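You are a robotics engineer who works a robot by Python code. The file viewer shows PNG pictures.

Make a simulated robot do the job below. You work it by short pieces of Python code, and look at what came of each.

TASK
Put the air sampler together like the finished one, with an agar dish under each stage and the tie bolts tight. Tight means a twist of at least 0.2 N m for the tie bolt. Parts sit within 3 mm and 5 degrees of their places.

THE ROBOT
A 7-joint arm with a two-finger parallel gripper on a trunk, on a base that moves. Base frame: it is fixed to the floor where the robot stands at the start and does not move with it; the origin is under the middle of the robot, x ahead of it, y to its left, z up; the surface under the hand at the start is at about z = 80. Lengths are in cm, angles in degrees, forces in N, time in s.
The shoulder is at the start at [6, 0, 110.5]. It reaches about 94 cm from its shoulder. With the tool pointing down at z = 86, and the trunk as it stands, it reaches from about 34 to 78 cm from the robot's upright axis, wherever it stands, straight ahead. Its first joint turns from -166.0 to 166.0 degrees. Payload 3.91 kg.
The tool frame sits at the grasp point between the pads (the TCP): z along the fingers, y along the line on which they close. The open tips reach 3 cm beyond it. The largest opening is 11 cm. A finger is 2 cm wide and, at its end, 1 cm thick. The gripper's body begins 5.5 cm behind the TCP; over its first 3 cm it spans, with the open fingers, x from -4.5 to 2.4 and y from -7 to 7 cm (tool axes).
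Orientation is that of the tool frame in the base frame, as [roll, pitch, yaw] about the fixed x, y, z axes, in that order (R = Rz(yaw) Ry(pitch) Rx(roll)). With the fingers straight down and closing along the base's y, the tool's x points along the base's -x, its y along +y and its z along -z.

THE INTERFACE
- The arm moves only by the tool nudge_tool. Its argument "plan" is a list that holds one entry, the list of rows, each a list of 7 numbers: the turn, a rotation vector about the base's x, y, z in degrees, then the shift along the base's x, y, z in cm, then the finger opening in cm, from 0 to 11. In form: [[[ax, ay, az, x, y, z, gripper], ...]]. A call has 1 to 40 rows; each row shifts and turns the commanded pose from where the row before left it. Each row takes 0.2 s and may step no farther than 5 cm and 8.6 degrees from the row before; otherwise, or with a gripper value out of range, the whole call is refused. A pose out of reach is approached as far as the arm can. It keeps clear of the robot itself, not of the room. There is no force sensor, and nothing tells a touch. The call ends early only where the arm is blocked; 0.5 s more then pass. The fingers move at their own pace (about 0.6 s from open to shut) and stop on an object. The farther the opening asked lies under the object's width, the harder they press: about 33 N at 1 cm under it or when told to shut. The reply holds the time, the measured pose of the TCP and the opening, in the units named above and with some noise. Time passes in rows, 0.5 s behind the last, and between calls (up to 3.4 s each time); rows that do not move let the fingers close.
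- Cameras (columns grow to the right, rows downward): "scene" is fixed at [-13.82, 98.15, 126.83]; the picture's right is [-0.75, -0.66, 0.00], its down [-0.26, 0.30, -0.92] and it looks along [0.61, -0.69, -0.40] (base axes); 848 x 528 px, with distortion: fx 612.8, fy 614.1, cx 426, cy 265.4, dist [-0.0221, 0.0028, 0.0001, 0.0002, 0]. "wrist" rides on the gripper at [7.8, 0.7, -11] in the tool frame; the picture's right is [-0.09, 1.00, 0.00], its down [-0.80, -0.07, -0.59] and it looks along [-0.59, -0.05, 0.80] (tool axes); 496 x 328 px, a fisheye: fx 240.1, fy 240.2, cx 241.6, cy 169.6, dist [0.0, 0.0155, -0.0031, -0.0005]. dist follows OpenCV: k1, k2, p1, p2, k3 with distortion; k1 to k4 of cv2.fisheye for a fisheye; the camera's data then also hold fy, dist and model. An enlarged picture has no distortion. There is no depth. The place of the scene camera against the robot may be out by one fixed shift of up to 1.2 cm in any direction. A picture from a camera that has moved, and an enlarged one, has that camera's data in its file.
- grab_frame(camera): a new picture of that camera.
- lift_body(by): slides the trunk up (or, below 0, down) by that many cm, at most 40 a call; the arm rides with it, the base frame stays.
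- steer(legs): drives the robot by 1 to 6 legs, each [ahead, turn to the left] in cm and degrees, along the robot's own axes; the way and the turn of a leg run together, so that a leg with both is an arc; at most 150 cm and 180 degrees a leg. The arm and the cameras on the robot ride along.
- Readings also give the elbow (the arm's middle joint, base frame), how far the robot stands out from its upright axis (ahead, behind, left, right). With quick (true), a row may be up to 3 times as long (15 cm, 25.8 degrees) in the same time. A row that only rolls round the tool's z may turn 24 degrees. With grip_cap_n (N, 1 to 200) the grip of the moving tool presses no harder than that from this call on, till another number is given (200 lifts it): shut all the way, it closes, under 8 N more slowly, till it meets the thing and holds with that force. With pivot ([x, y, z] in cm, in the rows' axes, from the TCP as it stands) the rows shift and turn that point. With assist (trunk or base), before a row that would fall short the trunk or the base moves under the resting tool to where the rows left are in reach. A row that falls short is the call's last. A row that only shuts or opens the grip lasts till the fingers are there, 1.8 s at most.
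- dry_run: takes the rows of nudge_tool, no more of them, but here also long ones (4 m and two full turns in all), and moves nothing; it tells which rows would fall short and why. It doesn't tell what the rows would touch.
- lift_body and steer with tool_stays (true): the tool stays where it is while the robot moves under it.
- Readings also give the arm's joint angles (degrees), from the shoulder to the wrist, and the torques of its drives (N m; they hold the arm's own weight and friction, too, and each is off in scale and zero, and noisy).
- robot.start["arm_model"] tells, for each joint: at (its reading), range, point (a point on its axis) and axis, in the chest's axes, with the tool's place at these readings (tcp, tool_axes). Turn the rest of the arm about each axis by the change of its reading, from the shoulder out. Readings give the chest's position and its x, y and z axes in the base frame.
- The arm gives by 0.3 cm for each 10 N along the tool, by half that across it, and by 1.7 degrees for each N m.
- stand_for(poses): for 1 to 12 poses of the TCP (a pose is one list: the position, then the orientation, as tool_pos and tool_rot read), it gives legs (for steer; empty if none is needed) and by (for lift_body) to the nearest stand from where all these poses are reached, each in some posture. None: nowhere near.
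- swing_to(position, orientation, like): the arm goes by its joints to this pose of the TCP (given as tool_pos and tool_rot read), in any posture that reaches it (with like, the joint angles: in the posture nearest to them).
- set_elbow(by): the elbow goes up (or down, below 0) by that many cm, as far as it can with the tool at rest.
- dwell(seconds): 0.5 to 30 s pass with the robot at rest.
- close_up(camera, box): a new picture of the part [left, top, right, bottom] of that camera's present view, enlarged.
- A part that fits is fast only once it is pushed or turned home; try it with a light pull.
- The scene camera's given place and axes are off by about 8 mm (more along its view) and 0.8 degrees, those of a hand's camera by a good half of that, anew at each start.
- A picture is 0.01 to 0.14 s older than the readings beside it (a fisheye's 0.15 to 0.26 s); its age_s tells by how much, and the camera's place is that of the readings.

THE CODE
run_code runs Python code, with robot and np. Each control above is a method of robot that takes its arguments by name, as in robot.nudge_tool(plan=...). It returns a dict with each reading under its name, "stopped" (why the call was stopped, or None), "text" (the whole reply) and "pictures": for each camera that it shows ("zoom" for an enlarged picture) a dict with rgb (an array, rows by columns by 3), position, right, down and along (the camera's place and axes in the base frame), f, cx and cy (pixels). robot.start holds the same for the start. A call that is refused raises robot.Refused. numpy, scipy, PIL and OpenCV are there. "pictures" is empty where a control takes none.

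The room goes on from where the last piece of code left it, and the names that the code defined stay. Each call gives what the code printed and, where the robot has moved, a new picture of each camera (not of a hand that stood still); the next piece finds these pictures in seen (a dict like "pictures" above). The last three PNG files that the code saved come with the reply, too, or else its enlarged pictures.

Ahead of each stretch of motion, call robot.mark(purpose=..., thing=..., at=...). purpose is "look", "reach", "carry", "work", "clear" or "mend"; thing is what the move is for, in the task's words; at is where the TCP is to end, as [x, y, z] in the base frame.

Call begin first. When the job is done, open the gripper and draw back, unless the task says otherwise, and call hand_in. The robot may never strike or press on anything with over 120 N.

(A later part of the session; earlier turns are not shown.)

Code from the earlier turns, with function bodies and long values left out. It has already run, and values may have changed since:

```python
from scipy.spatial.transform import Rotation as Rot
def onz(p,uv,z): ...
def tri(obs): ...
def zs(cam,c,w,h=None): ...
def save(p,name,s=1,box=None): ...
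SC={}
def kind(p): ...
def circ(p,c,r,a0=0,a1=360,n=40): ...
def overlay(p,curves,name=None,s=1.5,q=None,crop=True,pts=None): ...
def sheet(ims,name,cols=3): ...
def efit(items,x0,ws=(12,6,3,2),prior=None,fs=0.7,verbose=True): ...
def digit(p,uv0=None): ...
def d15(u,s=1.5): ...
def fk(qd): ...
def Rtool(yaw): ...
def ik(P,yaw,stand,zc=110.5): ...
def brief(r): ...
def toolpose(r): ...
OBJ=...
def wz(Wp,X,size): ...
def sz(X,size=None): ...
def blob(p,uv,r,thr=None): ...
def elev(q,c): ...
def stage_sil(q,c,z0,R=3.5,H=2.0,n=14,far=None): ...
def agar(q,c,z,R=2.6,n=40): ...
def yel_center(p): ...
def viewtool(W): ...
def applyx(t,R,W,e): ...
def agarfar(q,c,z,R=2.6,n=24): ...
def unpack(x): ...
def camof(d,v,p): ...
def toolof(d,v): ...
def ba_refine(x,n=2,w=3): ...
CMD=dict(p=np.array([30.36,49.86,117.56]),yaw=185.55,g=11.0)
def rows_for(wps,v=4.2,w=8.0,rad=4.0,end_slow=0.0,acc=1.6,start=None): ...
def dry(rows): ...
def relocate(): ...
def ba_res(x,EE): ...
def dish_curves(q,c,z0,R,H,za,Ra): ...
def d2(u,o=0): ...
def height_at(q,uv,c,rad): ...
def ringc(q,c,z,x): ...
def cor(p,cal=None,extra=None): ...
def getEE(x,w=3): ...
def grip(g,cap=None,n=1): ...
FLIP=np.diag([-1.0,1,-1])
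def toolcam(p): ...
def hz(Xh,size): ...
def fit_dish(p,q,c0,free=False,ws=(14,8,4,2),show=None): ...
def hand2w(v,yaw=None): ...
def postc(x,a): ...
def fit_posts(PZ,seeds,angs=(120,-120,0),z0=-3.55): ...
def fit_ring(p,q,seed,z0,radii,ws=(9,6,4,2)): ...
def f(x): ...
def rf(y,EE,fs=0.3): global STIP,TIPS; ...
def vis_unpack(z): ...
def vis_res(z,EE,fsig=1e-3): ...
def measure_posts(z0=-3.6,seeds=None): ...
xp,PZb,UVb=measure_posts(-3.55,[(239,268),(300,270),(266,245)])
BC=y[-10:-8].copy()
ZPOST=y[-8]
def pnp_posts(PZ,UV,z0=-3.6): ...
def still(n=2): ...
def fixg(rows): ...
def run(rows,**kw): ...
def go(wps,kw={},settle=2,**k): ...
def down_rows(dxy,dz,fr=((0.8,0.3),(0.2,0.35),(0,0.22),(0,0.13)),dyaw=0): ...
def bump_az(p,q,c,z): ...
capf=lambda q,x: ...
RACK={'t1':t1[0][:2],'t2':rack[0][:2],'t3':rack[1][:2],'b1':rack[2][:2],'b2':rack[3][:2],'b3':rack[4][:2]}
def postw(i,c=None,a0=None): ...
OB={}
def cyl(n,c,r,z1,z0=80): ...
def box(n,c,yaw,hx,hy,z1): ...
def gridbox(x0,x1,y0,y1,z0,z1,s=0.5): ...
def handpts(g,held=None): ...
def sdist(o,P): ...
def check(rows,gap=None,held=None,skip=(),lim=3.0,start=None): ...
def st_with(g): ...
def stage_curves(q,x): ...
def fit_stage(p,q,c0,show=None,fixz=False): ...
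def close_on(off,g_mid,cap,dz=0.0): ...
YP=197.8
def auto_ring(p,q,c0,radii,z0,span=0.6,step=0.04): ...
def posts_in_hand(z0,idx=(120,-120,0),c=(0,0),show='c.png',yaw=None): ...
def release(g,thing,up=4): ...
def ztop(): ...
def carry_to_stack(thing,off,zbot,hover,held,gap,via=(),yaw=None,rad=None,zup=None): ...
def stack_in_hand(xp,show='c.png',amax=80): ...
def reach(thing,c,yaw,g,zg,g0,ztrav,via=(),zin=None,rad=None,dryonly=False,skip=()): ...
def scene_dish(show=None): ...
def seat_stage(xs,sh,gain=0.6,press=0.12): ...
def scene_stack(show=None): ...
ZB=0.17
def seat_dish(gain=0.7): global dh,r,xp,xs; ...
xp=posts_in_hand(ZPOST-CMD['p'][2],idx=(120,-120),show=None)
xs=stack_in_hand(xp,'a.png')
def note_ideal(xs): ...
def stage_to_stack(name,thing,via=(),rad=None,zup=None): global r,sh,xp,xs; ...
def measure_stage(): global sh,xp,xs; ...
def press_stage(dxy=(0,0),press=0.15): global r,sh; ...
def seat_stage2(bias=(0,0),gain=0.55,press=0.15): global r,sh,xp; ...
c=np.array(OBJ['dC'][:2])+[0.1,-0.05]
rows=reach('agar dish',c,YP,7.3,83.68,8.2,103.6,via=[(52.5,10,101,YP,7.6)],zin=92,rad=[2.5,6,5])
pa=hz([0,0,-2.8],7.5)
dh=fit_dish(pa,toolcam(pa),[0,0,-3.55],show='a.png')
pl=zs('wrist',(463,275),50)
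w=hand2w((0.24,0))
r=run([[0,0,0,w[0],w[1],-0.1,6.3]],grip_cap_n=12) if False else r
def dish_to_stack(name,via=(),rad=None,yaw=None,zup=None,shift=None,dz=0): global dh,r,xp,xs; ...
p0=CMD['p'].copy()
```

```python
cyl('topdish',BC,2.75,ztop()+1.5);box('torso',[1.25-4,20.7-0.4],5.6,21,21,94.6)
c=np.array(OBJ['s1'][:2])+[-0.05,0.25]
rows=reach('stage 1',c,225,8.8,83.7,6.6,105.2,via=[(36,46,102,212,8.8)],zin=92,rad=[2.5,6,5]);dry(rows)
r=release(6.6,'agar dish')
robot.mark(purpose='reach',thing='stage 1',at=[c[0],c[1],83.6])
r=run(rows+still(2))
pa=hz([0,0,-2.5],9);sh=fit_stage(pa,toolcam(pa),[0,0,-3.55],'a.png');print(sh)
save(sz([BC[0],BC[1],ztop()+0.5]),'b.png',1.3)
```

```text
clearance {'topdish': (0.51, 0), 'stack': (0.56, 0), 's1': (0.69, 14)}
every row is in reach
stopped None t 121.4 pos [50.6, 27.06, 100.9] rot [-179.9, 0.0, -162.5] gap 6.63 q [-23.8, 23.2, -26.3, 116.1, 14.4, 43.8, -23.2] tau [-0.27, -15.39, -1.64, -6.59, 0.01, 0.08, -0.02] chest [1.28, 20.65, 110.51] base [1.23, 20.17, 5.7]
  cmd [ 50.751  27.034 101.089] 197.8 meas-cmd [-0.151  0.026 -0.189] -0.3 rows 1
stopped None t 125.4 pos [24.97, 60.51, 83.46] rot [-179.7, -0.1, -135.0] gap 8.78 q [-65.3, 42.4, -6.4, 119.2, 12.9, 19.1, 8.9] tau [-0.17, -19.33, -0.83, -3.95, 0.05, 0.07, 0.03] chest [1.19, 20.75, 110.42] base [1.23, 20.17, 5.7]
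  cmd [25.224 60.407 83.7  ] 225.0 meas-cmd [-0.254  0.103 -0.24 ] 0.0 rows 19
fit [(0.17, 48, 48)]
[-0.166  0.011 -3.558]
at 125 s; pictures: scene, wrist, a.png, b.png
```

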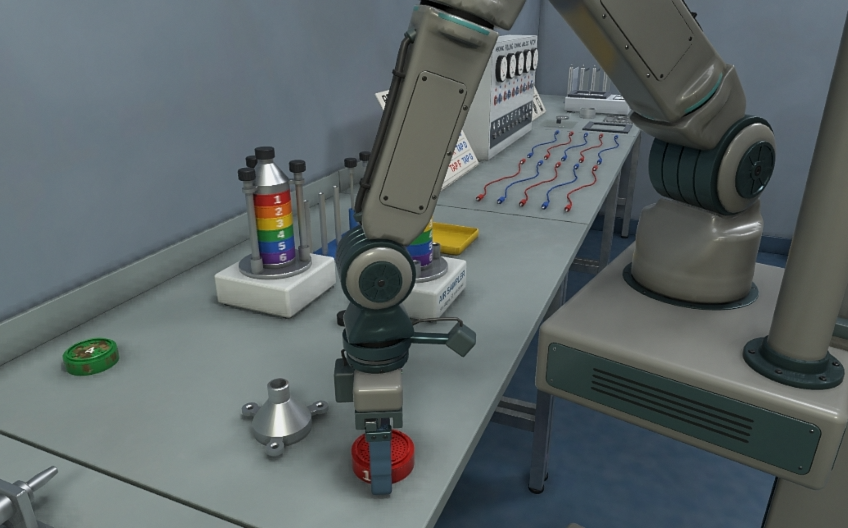

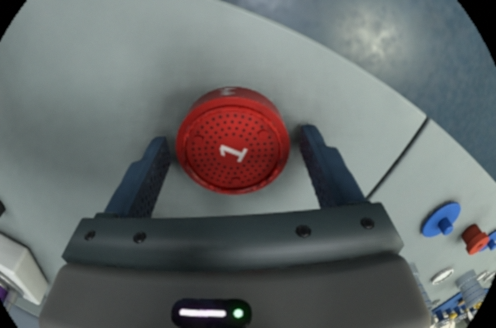

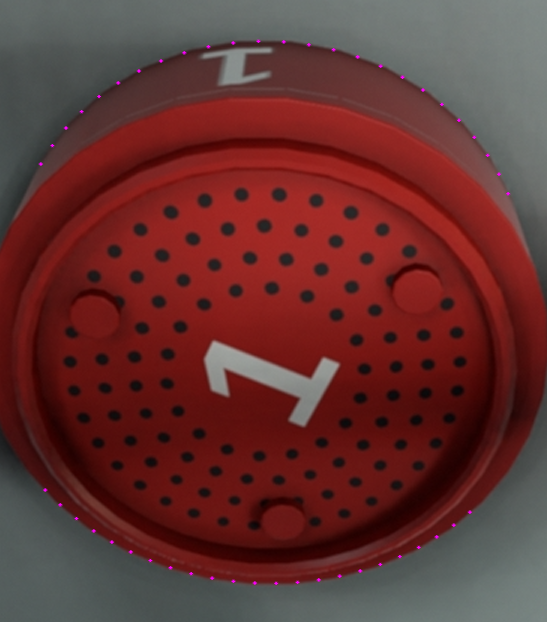

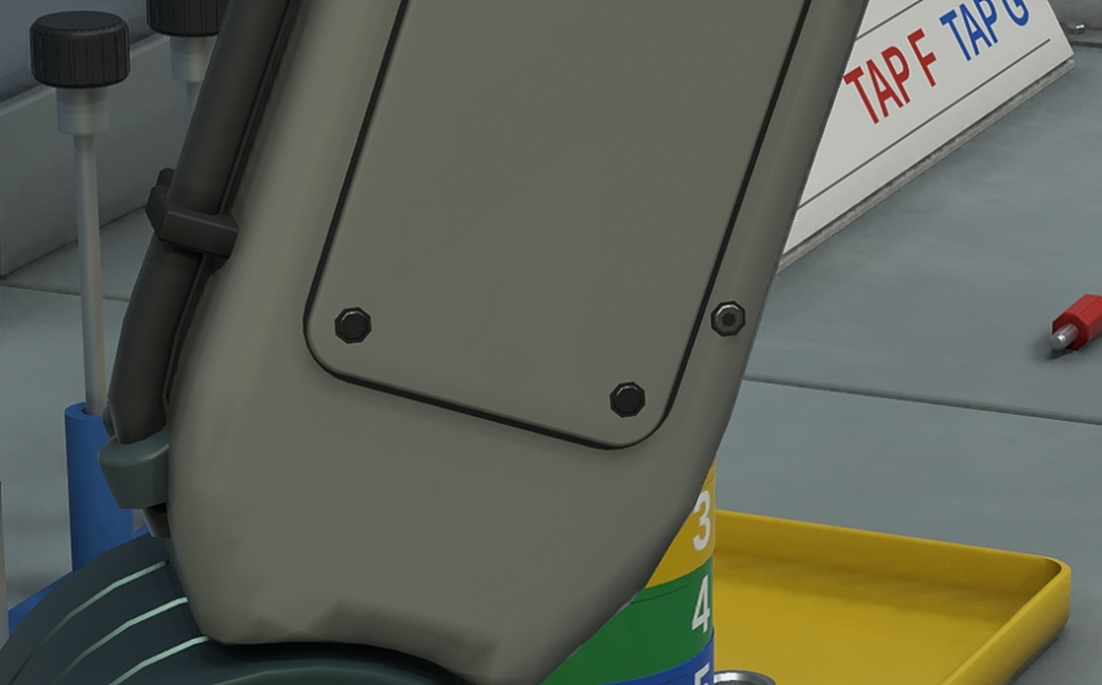

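```python
BCMD=np.array([50.76,27.07]);p0=CMD['p'].copy()
stage_to_stack('s1','stage 1',via=[(p0[0]+0.3,p0[1]-0.3,92,225,0),(37,45,104.5,210,0)],rad=[5,6,1.8])
save(sz([BC[0],BC[1],ztop()+0.5]),'b.png',1.3)
```

```text
stopped None t 126.3 pos [25.1, 60.44, 83.54] rot [179.8, 0.0, -135.0] gap 6.93 q [-64.7, 42.3, -5.9, 119.4, 13.1, 18.9, 8.6] tau [-0.11, -19.46, -0.55, -3.49, 0.1, 0.02, -0.07] chest [1.21, 20.73, 110.42] base [1.23, 20.17, 5.7]
  cmd [25.224 60.407 83.7  ] 225.0 meas-cmd [-0.124  0.033 -0.16 ] 0.0 rows 1
fit [(0.16, 48, 48)]
in hand [-0.1    0.021 -3.515]
clearance {'topdish': (0.67, 16), 'stack': (1.51, 16)}
stopped None t 130.2 pos [50.83, 27.05, 102.91] rot [-179.8, 0.0, -162.0] gap 6.93 q [-25.7, 21.7, -28.6, 114.5, 13.6, 47.1, -22.8] tau [0.64, -15.22, -1.42, -6.82, 0.09, 0.02, -0.08] chest [1.33, 20.8, 110.51] base [1.23, 20.17, 5.7]
  cmd [ 50.862  27.08  102.93 ] 197.8 meas-cmd [-0.032 -0.03  -0.02 ] 0.2 rows 19
fit [(0.26, 46, 48)]
in hand [-0.117  0.023 -3.505]
fit [(0.09, 31, 36), (0.06, 36, 36)]
fit [(0.11, 30, 36), (0.09, 33, 36)]
posts [ -0.065   0.224 -13.951   0.127] res [ 0.001  0.007 -0.001 -0.007  0.089]
fit [(0.4, 20, 24), (0.96, 6, 12)]
stack [-0.088  0.156 -5.641]
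off [-0.029 -0.133] above 2.1358467313107874
ideal [50.73  27.202]
at 130 s; pictures: scene, wrist, c.png, b.png
```

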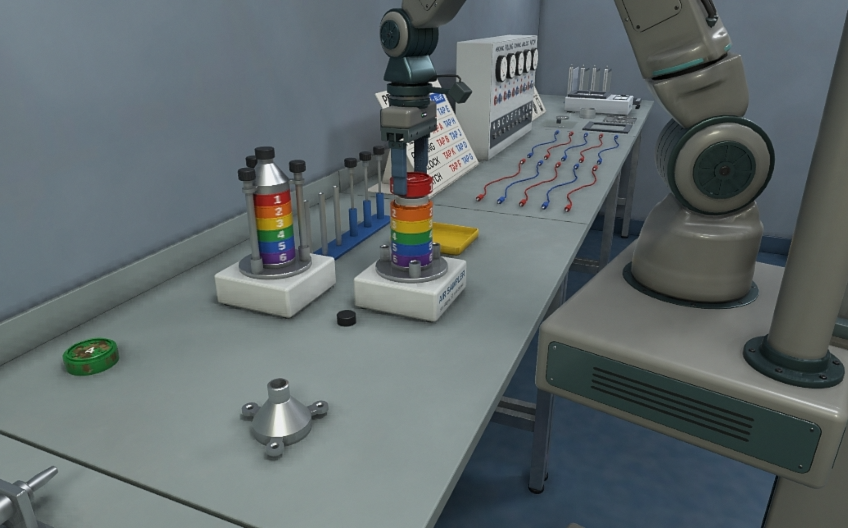

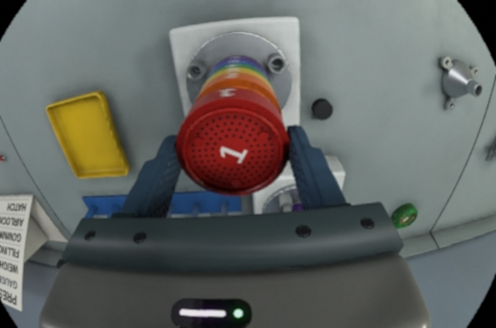

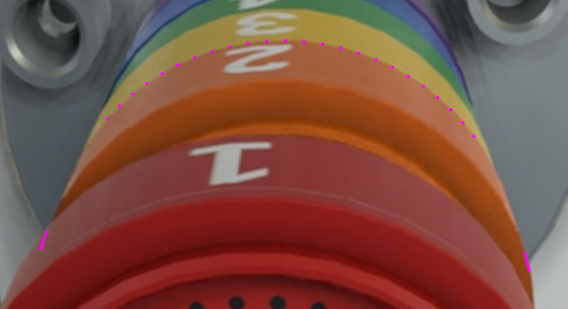

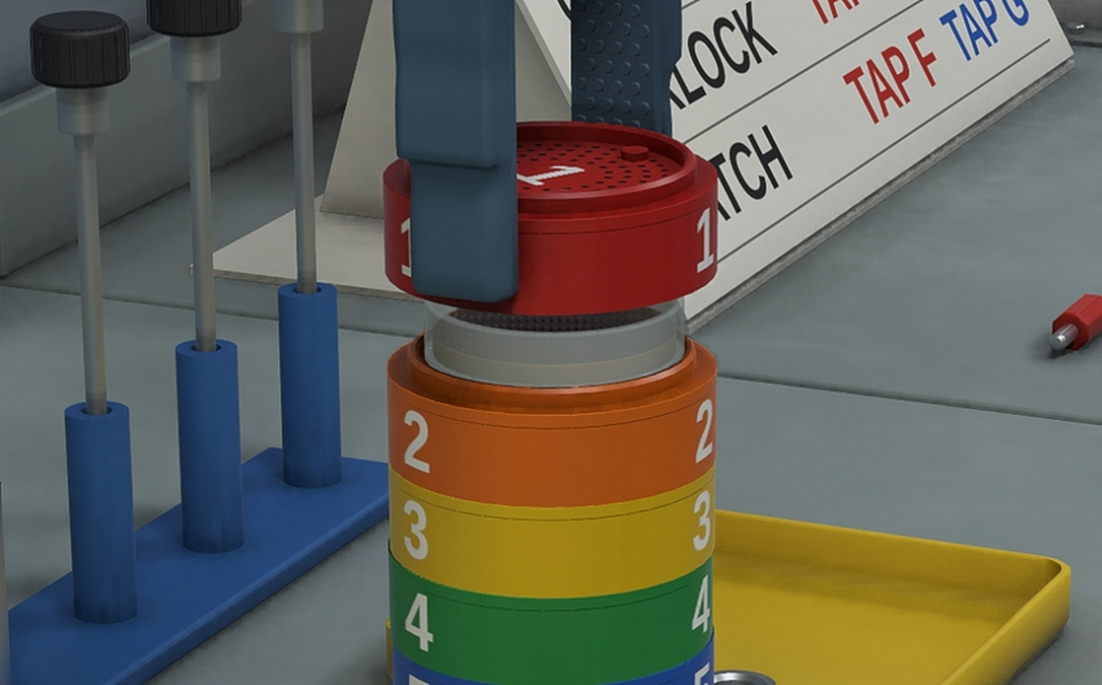

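```python
seat_stage2((0,0.03),0.6)
```

```text
corr [-0.013  0.099] -2.1358467313107874
stopped None t 131.7 pos [50.96, 27.04, 100.87] rot [-179.8, 0.1, -162.0] gap 6.93 q [-24.8, 23.7, -27.4, 115.7, 15.1, 44.1, -23.9] tau [0.0, -13.64, -1.8, -4.4, -0.18, 0.25, -0.03] chest [1.31, 20.8, 110.51] base [1.23, 20.17, 5.7]
  cmd [ 50.848  27.179 100.644] 197.8 meas-cmd [ 0.112 -0.139  0.226] 0.2 rows 7
fit [(0.28, 40, 48)]
in hand [-0.093  0.019 -3.53 ]
fit [(0.09, 34, 36), (0.08, 36, 36)]
fit [(0.14, 34, 36), (0.09, 35, 36)]
posts [ -0.135   0.024 -11.824   0.077] res [ 0.     0.003 -0.    -0.003  0.039]
gap to seat -0.01591535410837963 off posts [ 0.042 -0.005]
at 132 s; pictures: scene, wrist, b.png
```

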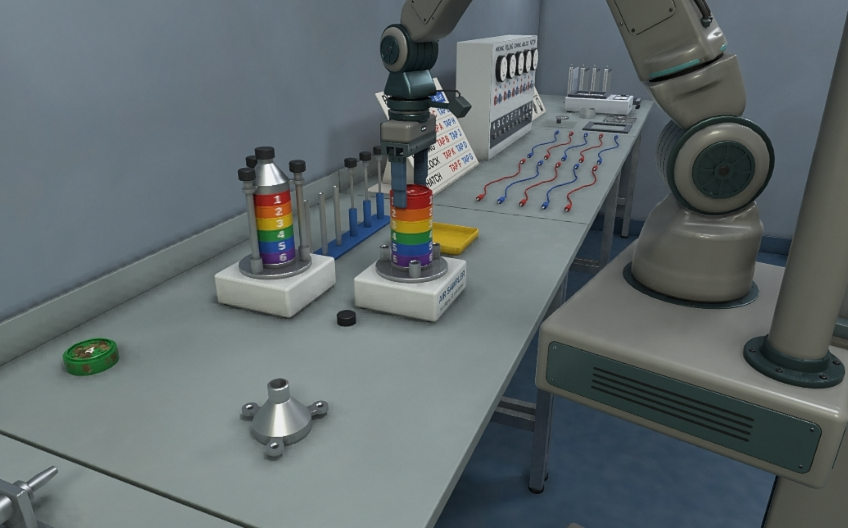

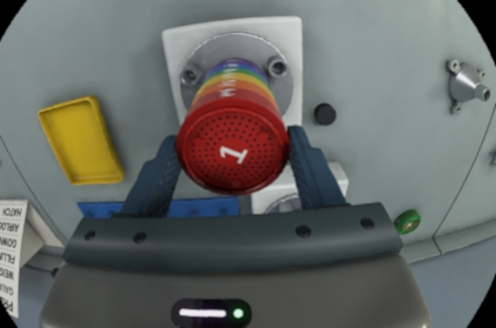

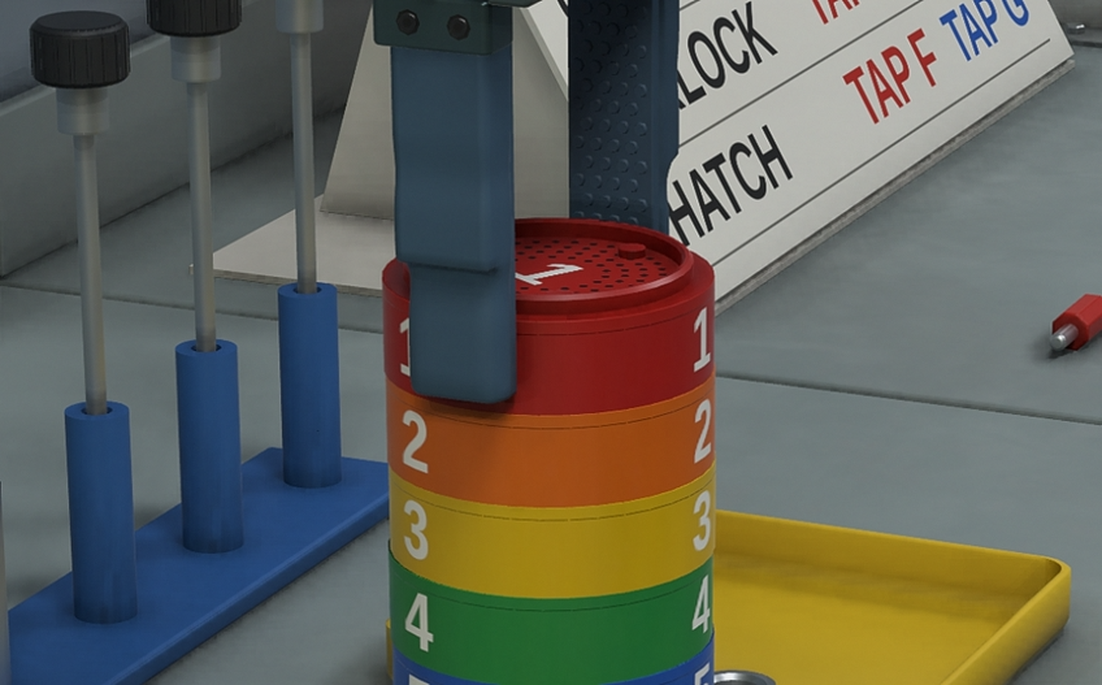

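```python
NST=6;cyl('stack',BC,3.5,ztop()+0.4);OB.pop('topdish',None)
r=release(8.2,'stage 1',6)
p0=CMD['p'].copy()
r=run(rows_for([(p0[0],p0[1],106.8,YP,8.2)]))
chest0=np.array(r['chest position']);h0=np.degrees(np.arctan2(r['chest axes'][0][1],r['chest axes'][0][0]))
robot.mark(purpose='reach',thing='spacer tube',at=[RACK['t1'][0],RACK['t1'][1],93.5])
r=robot.steer(legs=[[11.5,0]]);brief(r)
chest1=np.array(r['chest position']);h1=np.degrees(np.arctan2(r['chest axes'][0][1],r['chest axes'][0][0]));print(chest0,h0,chest1,h1)
Rz=Rot.from_euler('z',h1-h0,degrees=True).as_matrix()
CMD['p'][:2]=(chest1+Rz@(CMD['p']-chest0))[:2];CMD['yaw']+=h1-h0;print(CMD)
scene_stack('b.png')
```

```text
stopped None t 132.5 pos [50.74, 27.21, 100.67] rot [-179.8, 0.1, -162.0] gap 8.22 q [-24.7, 23.9, -27.3, 115.9, 15.3, 43.7, -24.1] tau [-0.08, -16.05, -1.91, -6.49, -0.01, 0.08, -0.04] chest [1.32, 20.79, 110.5] base [1.23, 20.17, 5.7]
  cmd [ 50.848  27.179 100.644] 197.8 meas-cmd [-0.108  0.031  0.026] 0.2 rows 1
stopped None t 133.8 pos [50.74, 27.06, 106.8] rot [-179.8, 0.1, -162.0] gap 8.22 q [-26.6, 17.9, -29.1, 112.3, 10.6, 52.4, -20.1] tau [0.23, -13.6, -1.41, -7.35, 0.13, 0.14, 0.01] chest [1.32, 20.79, 110.51] base [1.23, 20.17, 5.7]
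  cmd [ 50.848  27.179 106.8  ] 197.8 meas-cmd [-0.108 -0.119  0.   ] 0.2 rows 4
stopped None t 135.2 pos [62.17, 28.16, 106.78] rot [-179.8, 0.1, -162.0] gap 8.22 q [-26.6, 17.9, -29.1, 112.3, 10.6, 52.4, -20.1] tau [-0.11, -13.91, -1.41, -7.38, 0.03, 0.1, -0.03] chest [12.73, 22.01, 110.54] base [12.61, 22.02, 5.6]
[  1.32  20.79 110.51] 5.595425896596759 [ 12.73  22.01 110.54] 5.554951141314552
{'p': array([ 62.263,  28.364, 106.8  ]), 'yaw': np.float64(197.7595252447178), 'g': 8.2}
scene stack (sideways, height error) [(-0.01, 0.02), (0.01, 0.04), (0.05, 0.04), (0.02, 0.01), (0.04, 0.03), (0.07, 0.03)]
at 135 s; pictures: scene, wrist, b.png
```

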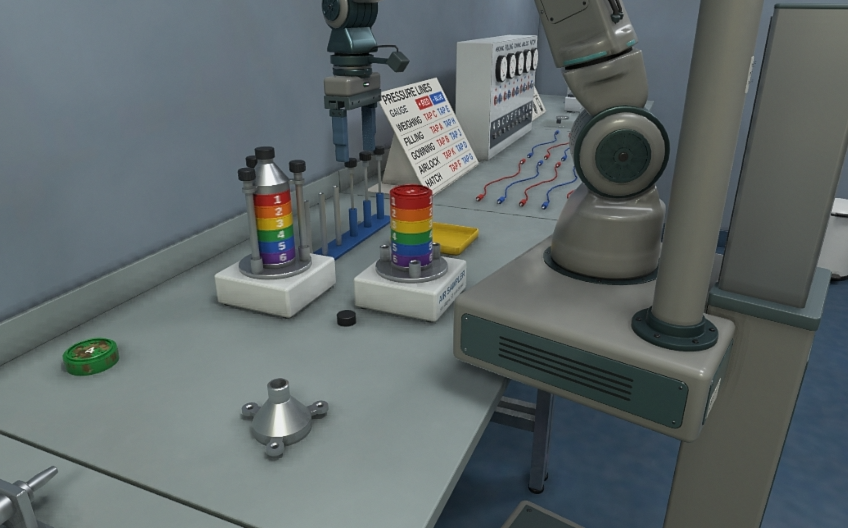

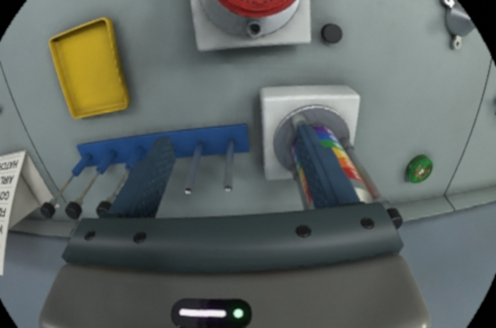

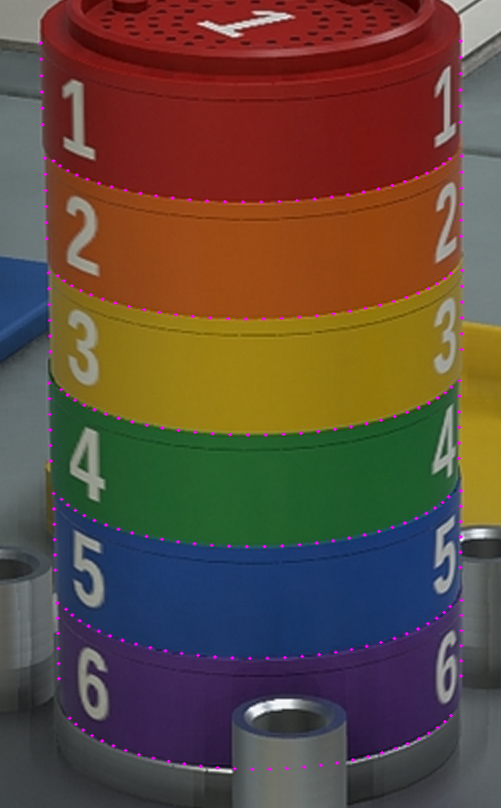

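```python
W5=seen['wrist'];r5=r;box('torso',[12.7-4,22-0.4],5.6,21,21,94.6)
Z5={'p0':wz(W5,[*postw(0),88.6],3.5),'t1T':wz(W5,[*RACK['t1'],93.48],3),'t2T':wz(W5,[*RACK['t2'],93.48],3),'t1B':wz(W5,[*RACK['t1'],81],3),'t2B':wz(W5,[*RACK['t2'],81],3),'b2':wz(W5,[*RACK['b2'],97],5),'b3':wz(W5,[*RACK['b3'],97],5),'b1':wz(W5,[*RACK['b1'],97],5),'rack':wz(W5,[*RACK['b2'],84],14)}
sheet([p['rgb'] for p in Z5.values()],'a.png')
```

```text
at 135 s; pictures: a.png
```

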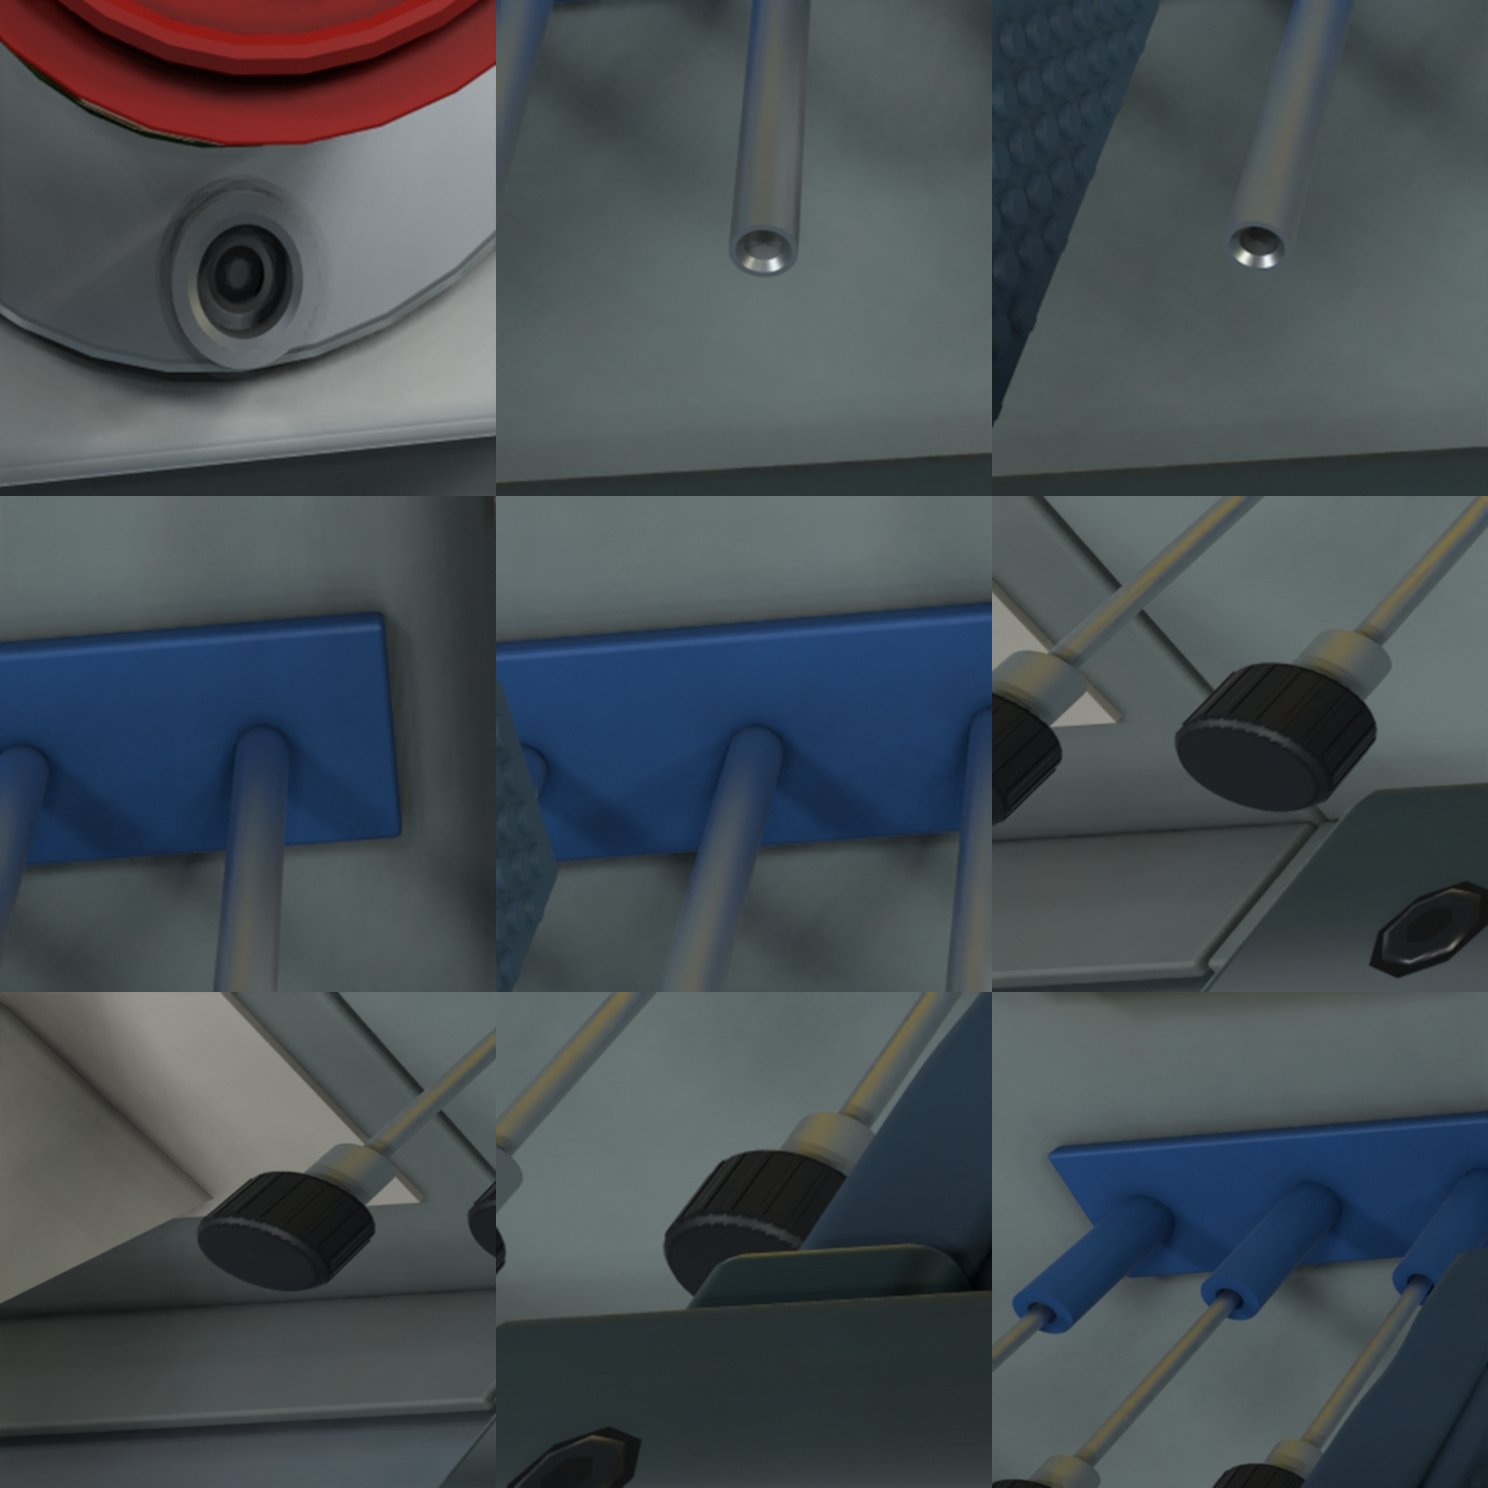

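```python
print('post0',onz(cor(Z5['p0']),(240,291),ZPOST),postw(0))
for k,us,uw in [('t1T',(467,181),(763-496,250)),('t2T',(603,114),(1257-992,245))]:
    print(k,tri([(cor(SC['tubes']),d15(us)),(cor(Z5[k]),uw)]))
for k,us,uw in [('b2',(638,195),(1250-992,768-496)),('b3',(758,144),(262,1256-992))]:
    print(k,tri([(cor(SC['boltsT']),d15(us)),(cor(Z5[k]),uw)]))
print('t2 bottom',tri([(cor(SC['tubes']),d15((637,651))),(cor(Z5['t2B']),(755-496,750-496))]))
print(RACK)
p=Z5['t1T'];q=cor(p);print(fit_ring(p,q,(267,250),93.5,[0.6,0.48],ws=(4,3,2))[0])
# socket: bore and floor, from the close view at the first dish
save(PZb[0],'a.png',2)
qq=toolcam(PZb[0]);c=onz(qq,(242,292),-3.567)[0]
overlay(PZb[0],[circ(qq,[c[0],c[1],-3.567-0.12],0.61,0,350,36)]+[circ(qq,[c[0],c[1],-3.567-z],0.61,130,230,12) for z in (1.2,1.4,1.6)],'b.png',3,q=qq)
```

```text
post0 [[55.658 28.502 89.105]] [55.392 28.483]
t1T (array([74.851, 29.588, 93.634]), [0.0865200739165185, 0.08652007391651956])
t2T (array([76.559, 24.434, 93.608]), [0.06340059806315877, 0.06340059806314566])
b2 (array([82.036,  7.127, 97.934]), [0.10153914422220689, 0.10153914422217282])
b3 (array([84.006,  1.049, 97.923]), [0.1213990104320284, 0.12139901043201587])
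t2 bottom (array([76.748, 24.361, 80.978]), [0.08457972142047605, 0.08457972142044899])
{'t1': array([75.054, 29.344]), 't2': array([76.778, 24.237]), 't3': array([78.526, 18.959]), 'b1': array([80.276, 12.955]), 'b2': array([82.296,  6.75 ]), 'b3': array([84.279,  0.602])}
fit [(0.14, 32, 36), (0.07, 36, 36)]
[75.08  29.657  0.595  0.474]
at 135 s; pictures: a.png, b.png
```

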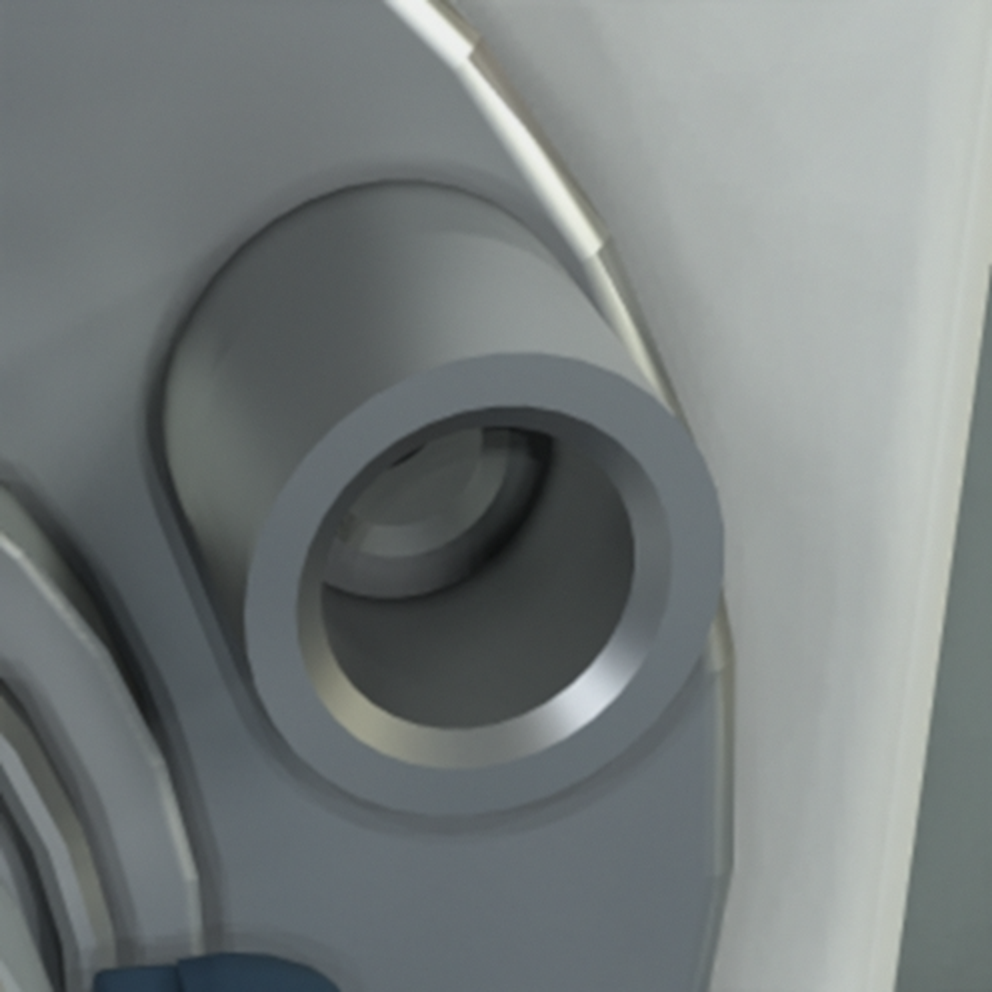

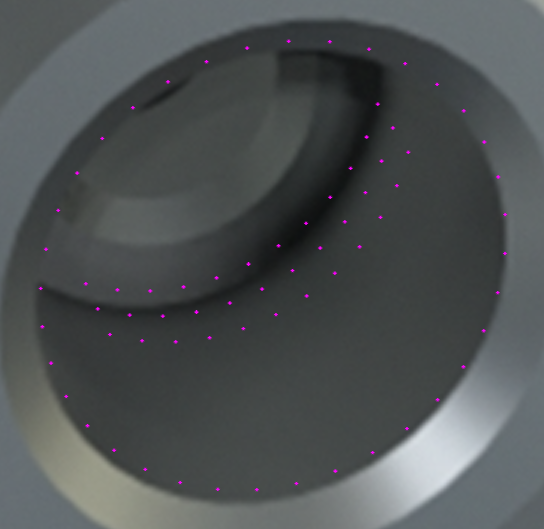

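```python
RT,LT,ZTT=0.595,12.6,93.53
RACK.update(t1=np.array([74.85,29.55]),t2=np.array([76.58,24.4]),t3=np.array([78.33,19.15]),b1=np.array([80.05,13.25]),b2=np.array([82.05,7.08]),b3=np.array([84.02,1.0]))
for k,c in RACK.items(): cyl(k,c,0.62 if k[0]=='t' else 1.35,93.55 if k[0]=='t' else 97.9)
c=RACK['t1']+[0.15,0.05]
rows=rows_for([(c[0]-1,c[1]-0.3,104,YP,4),(c[0],c[1],97.6,YP,2.8)],rad=5,acc=1.3);check(rows);dry(rows)
r=run(rows+still(2))
def tube_top(X0,show='a.png'):
    p=hz(X0,3);q=toolcam(p)
    xx,uv=auto_ring(p,q,X0,[RT,0.474],X0[2],span=0.8,step=0.03)
    items=[(p,lambda x,rr=rr:(q,)+circ(q,x,rr,0,350,36),'rgb') for rr in (RT,0.474)]
    x=efit(items,[xx[0],xx[1],X0[2]],ws=(3,2),prior=lambda x:[(x[2]-X0[2])/0.15])
    if show: overlay(p,[circ(q,x,rr,0,350,36) for rr in (RT,0.474)],show,s=2,q=q)
    print('tube top',x,'at given z',xx);return x
tt=tube_top([0,0,ZTT-CMD['p'][2]])
```

```text
clearance {'t1': (1.31, 7), 'finb2': (1.92, 7), 'fin': (2.57, 7), 't2': (2.63, 7), 'finb1': (2.66, 2)}
every row is in reach
stopped None t 137.3 pos [74.97, 29.57, 97.47] rot [-179.9, -0.4, -162.1] gap 2.87 q [-16.9, 42.0, -22.7, 89.2, 18.6, 52.9, -24.2] tau [0.33, -22.5, -2.33, -7.49, 0.03, 0.15, -0.03] chest [12.7, 22.0, 110.54] base [12.61, 22.02, 5.6]
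  cmd [75.  29.6 97.6] 197.8 meas-cmd [-0.03 -0.03 -0.13] 0.1 rows 10
fit [(0.11, 34, 36), (0.1, 36, 36)]
fit [(0.16, 34, 36), (0.12, 36, 36)]
tube top [ 0.125  0.168 -4.056] at given z [0.132 0.167 0.595 0.475]
at 137 s; pictures: scene, wrist, a.png
```

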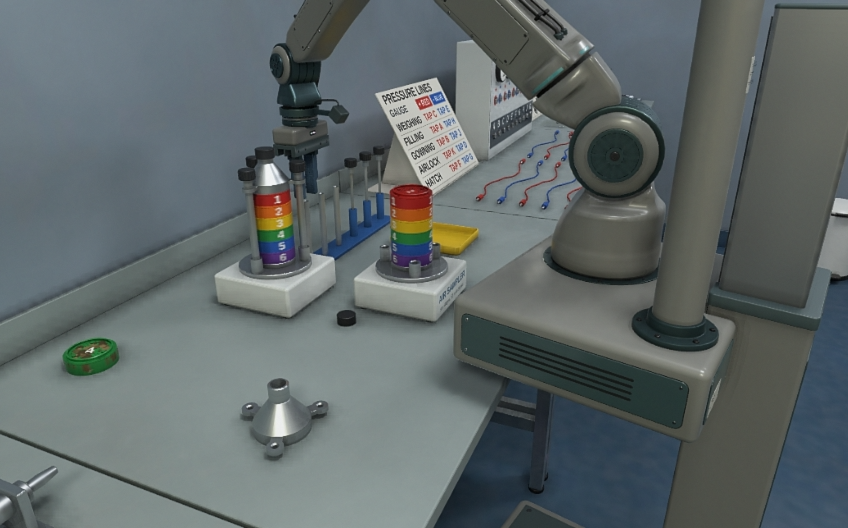

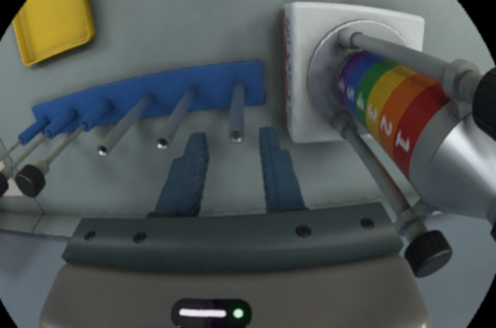

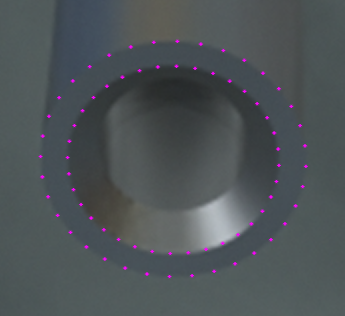

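```python
def h2cmd(X):
    R=toolpose(r)[1]@FLIP
    return CMD['p']+R@np.array(X)
def cmd2h(X):
    R=toolpose(r)[1]@FLIP
    return R.T@(np.array(X)-CMD['p'])
TC={'t1':h2cmd(tt)};off=TC['t1'][:2]-RACK['t1'];print(TC,off)
for k in ('t2','t3'):
    X=cmd2h([*(RACK[k]+off),TC['t1'][2]]);TC[k]=h2cmd(tube_top(X,None));print(k,TC[k],TC[k][:2]-RACK[k])
def tube_model(q,top,bot,zr=(0.25,0.93),n=14):
    "side lines and near end rim of a tube from its top and bottom centres"
    top=np.array(top);bot=np.array(bot);ax=(top-bot)/np.linalg.norm(top-bot);out=[]
    v=q['position']-bot;v-=ax*(v@ax);D=np.linalg.norm(v);e1=v/D;e2=np.cross(ax,e1);a=np.arccos(RT/D)
    for sg in (1,-1):
        s=np.linspace(*zr,n)[:,None];out.append((top+(bot-top)*s+RT*(np.cos(a)*e1+sg*np.sin(a)*e2),np.tile(ax,(n,1))))
    return out
dxy=hand2w(tt[:2])*0.8
r=run(rows_for([(CMD['p'][0]+dxy[0],CMD['p'][1]+dxy[1],CMD['p'][2]+tt[2],YP,2.4)],v=2,acc=1)+still(2))
tt=tube_top([0,0,0])
```

```text
{'t1': array([75.042, 29.783, 93.543])} [0.192 0.233]
fit [(0.18, 36, 36), (0.1, 36, 36)]
fit [(0.2, 36, 36), (0.12, 36, 36)]
tube top [ 0.137 -5.288 -4.071] at given z [ 0.134 -5.285  0.594  0.475]
t2 [76.731 24.595 93.537] [0.151 0.195]
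fit [(0.17, 33, 36), (0.15, 35, 36)]
fit [(0.25, 33, 36), (0.2, 35, 36)]
tube top [  0.166 -10.766  -4.119] at given z [  0.142 -10.73    0.592   0.473]
t3 [78.442 19.391 93.499] [0.112 0.241]
stopped None t 138.6 pos [74.97, 29.7, 93.48] rot [-179.7, -0.3, -162.1] gap 2.45 q [-16.9, 45.9, -22.6, 90.1, 21.3, 48.6, -26.0] tau [0.1, -22.89, -2.84, -6.47, 0.02, 0.06, -0.02] chest [12.73, 21.91, 110.55] base [12.61, 22.02, 5.6]
  cmd [75.054 29.758 93.544] 197.8 meas-cmd [-0.084 -0.058 -0.064] 0.1 rows 6
fit [(0.12, 34, 36), (0.17, 35, 36)]
fit [(0.15, 34, 36), (0.19, 35, 36)]
tube top [ 0.062  0.117 -0.016] at given z [0.05  0.119 0.593 0.474]
at 139 s; pictures: scene, wrist, a.png
```

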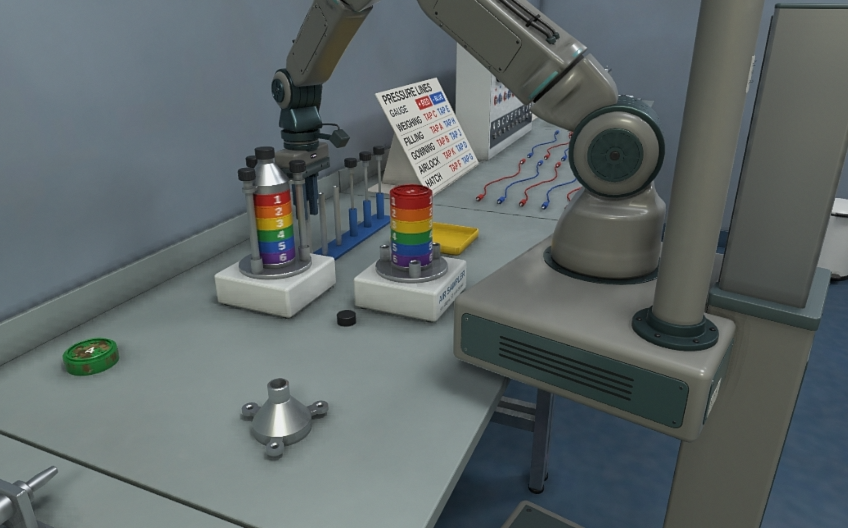

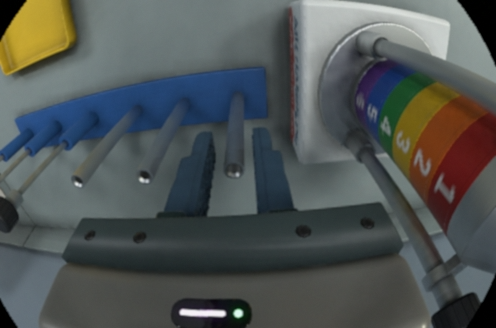

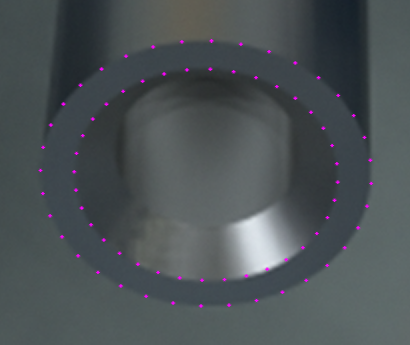

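```python
r=close_on([0.03,0.08],1.9,25)
tt=tube_top([0.03,0,0],None);del OB['t1']
p0=CMD['p'].copy()
robot.mark(purpose='carry',thing='spacer tube',at=[*postw(2),100.2])
r=run(rows_for([(p0[0],p0[1],103.8,YP,0)],v=3,acc=0.9)+still(1))
tt=tube_top([0.03,0,0],None)
pb=hz([0,0,-12.4],4);save(pb,'a.png',2);save(hz([0,0,-18],10),'b.png',1.5);save(sz([*RACK['t1'],92]),'c.png',1.3)
```

```text
stopped None t 140.0 pos [74.98, 29.67, 93.45] rot [-179.8, -0.3, -162.1] gap 1.15 q [-17.0, 45.9, -22.6, 89.9, 21.2, 48.8, -25.9] tau [-0.07, -22.44, -2.65, -6.82, 0.07, 0.05, -0.02] chest [12.72, 21.91, 110.55] base [12.61, 22.02, 5.6]
  cmd [75.058 29.844 93.544] 197.8 meas-cmd [-0.078 -0.174 -0.094] 0.1 rows 2
fit [(0.25, 30, 36), (0.11, 36, 36)]
fit [(0.25, 27, 36), (0.14, 36, 36)]
tube top [-0.001  0.017  0.004] at given z [0.002 0.017 0.594 0.475]
stopped None t 141.7 pos [74.98, 29.66, 103.89] rot [-179.7, -0.2, -162.1] gap 1.15 q [-18.2, 37.6, -24.8, 86.2, 16.9, 60.1, -22.8] tau [0.26, -20.63, -2.38, -7.82, -0.06, 0.14, -0.03] chest [12.71, 21.9, 110.55] base [12.61, 22.02, 5.6]
  cmd [ 75.058  29.844 103.8  ] 197.8 meas-cmd [-0.078 -0.184  0.09 ] 0.1 rows 8
fit [(0.17, 29, 36), (0.14, 31, 36)]
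fit [(0.16, 28, 36), (0.24, 30, 36)]
tube top [-0.006  0.019  0.009] at given z [0.001 0.017 0.594 0.476]
at 142 s; pictures: scene, wrist, a.png, b.png, c.png
```

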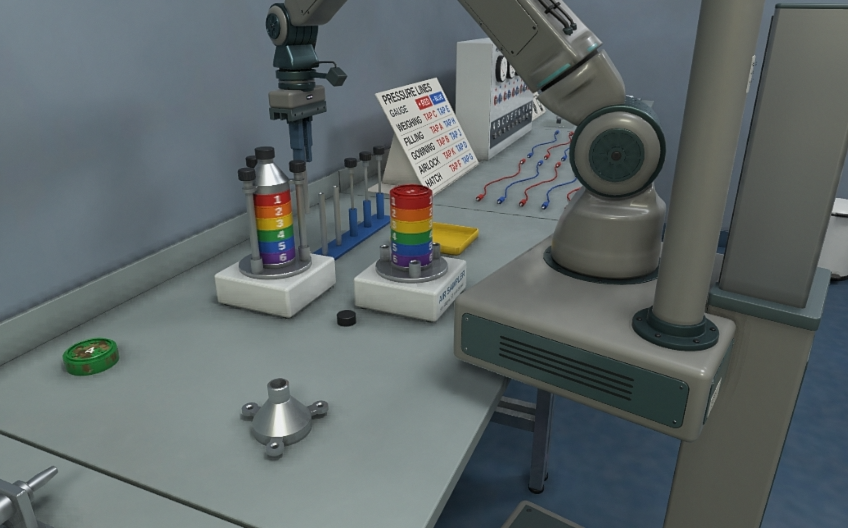

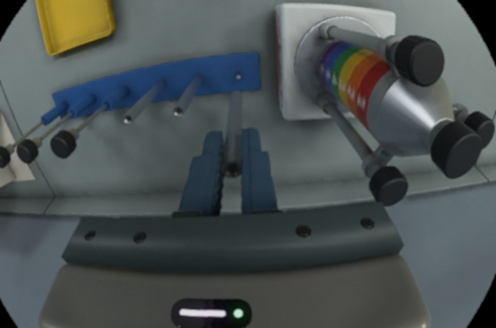

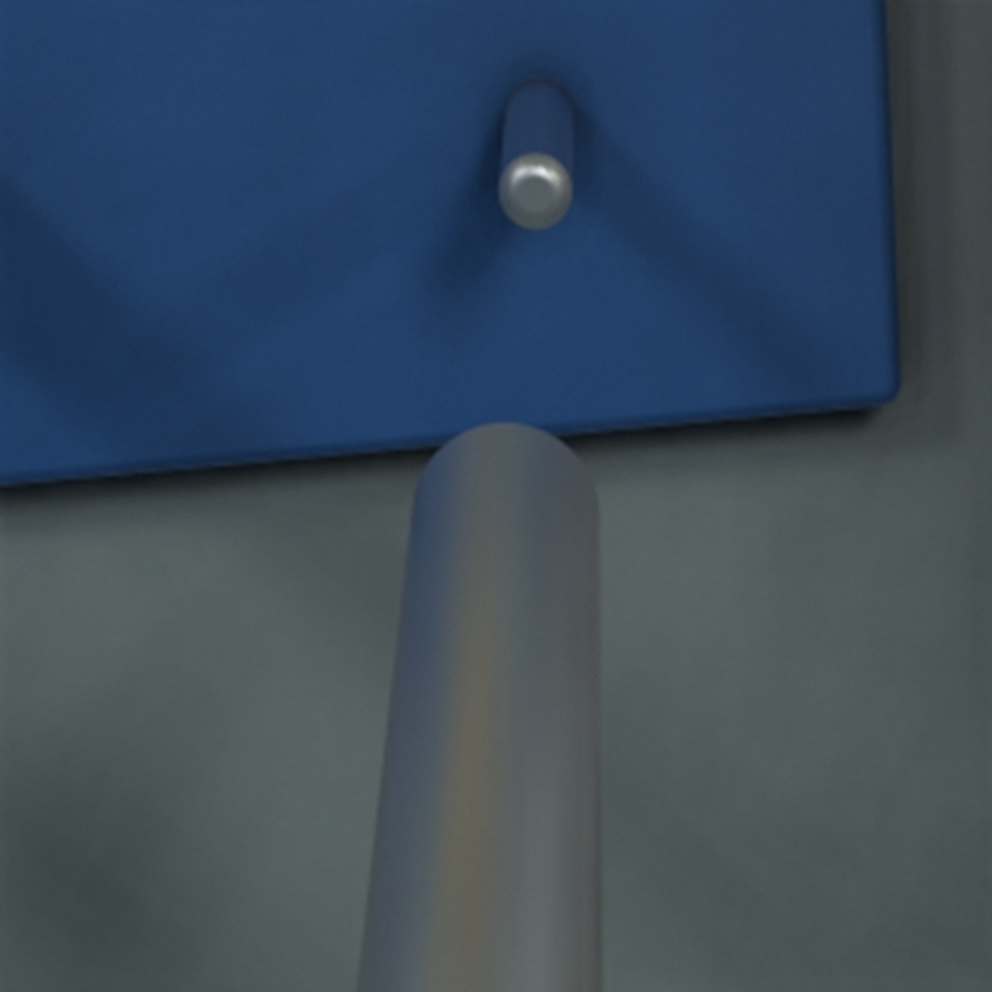

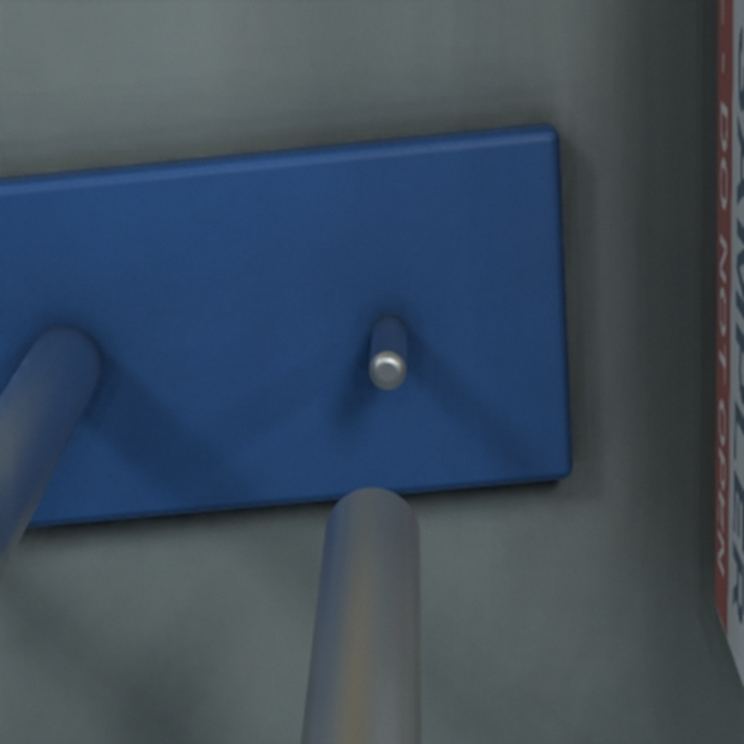

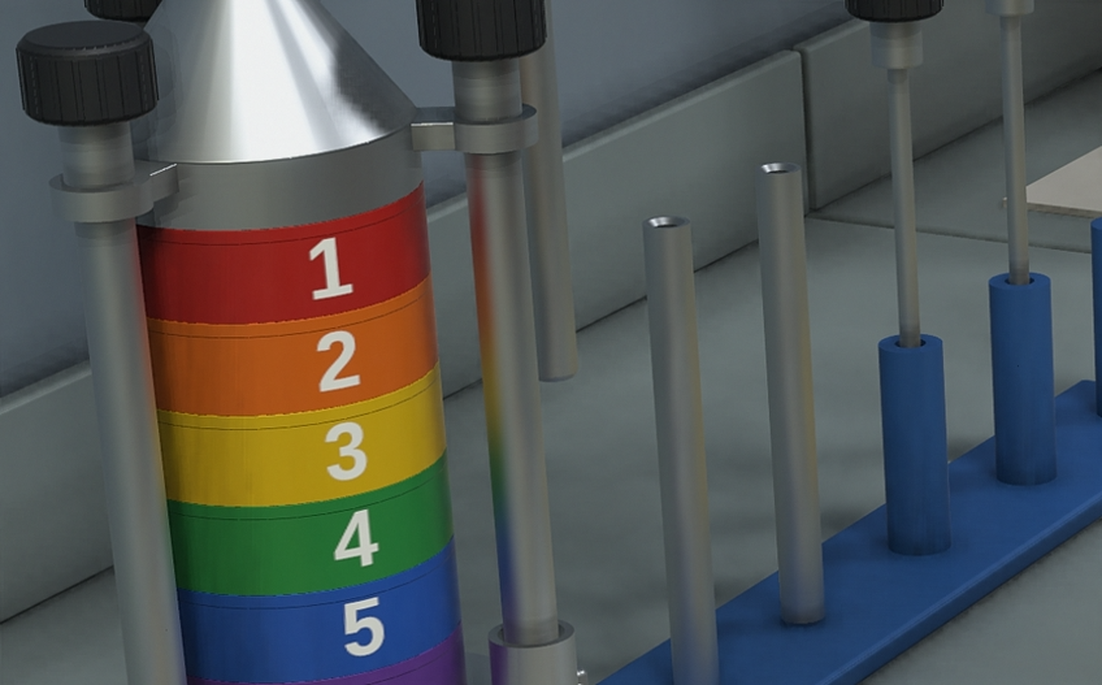

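```python
def tube_bottom(top,b0=(0,0),show='a.png',ws=(20,10,5,3,2)):
    zb=top[2]-LT+0.1
    p=hz([b0[0],b0[1],zb+0.5],4);q=toolcam(p)
    def f(x):
        bot=[x[0],x[1],zb];return tube_model(q,top,bot,(0.72,0.98))+[circ(q,bot,RT,-80,80,25)]
    x=efit([(p,lambda x,j=j:(q,)+f(x)[j],'rgb') for j in range(3)],b0,ws=ws)
    if show: overlay(p,f(x),show,s=2,q=q)
    print('tube bottom',x,'tilt deg',np.degrees((x-top[:2])/LT));return np.r_[x,top[2]-LT]
tb=tube_bottom(tt)
def postcmd(i): return BCMD+postw(i)-BC
BCMD=np.array([50.75,27.1])
yw=257.8;tx=postcmd(2)-hand2w(tb[:2],yw);zh=ZPOST+0.7-tb[2]
rows=rows_for([(68,25,104.3,210,0),(56,16.5,104.3,245,0),(tx[0]-0.2,tx[1]-1,104,yw,0),(tx[0],tx[1],zh,yw,0)],rad=[5,5,1.2],acc=1.0);check(rows,gap=1.2,held=[(0.6,-12.6,0)]);dry(rows)
```

```text
fit [(0.11, 14, 14), (0.26, 14, 14), (0.09, 24, 25)]
tube bottom [0.091 0.03 ] tilt deg [0.441 0.052]
clearance {'stack': (0.44, 12), 'post2': (0.7, 12)}
every row is in reach
at 142 s; pictures: scene, wrist, a.png
```

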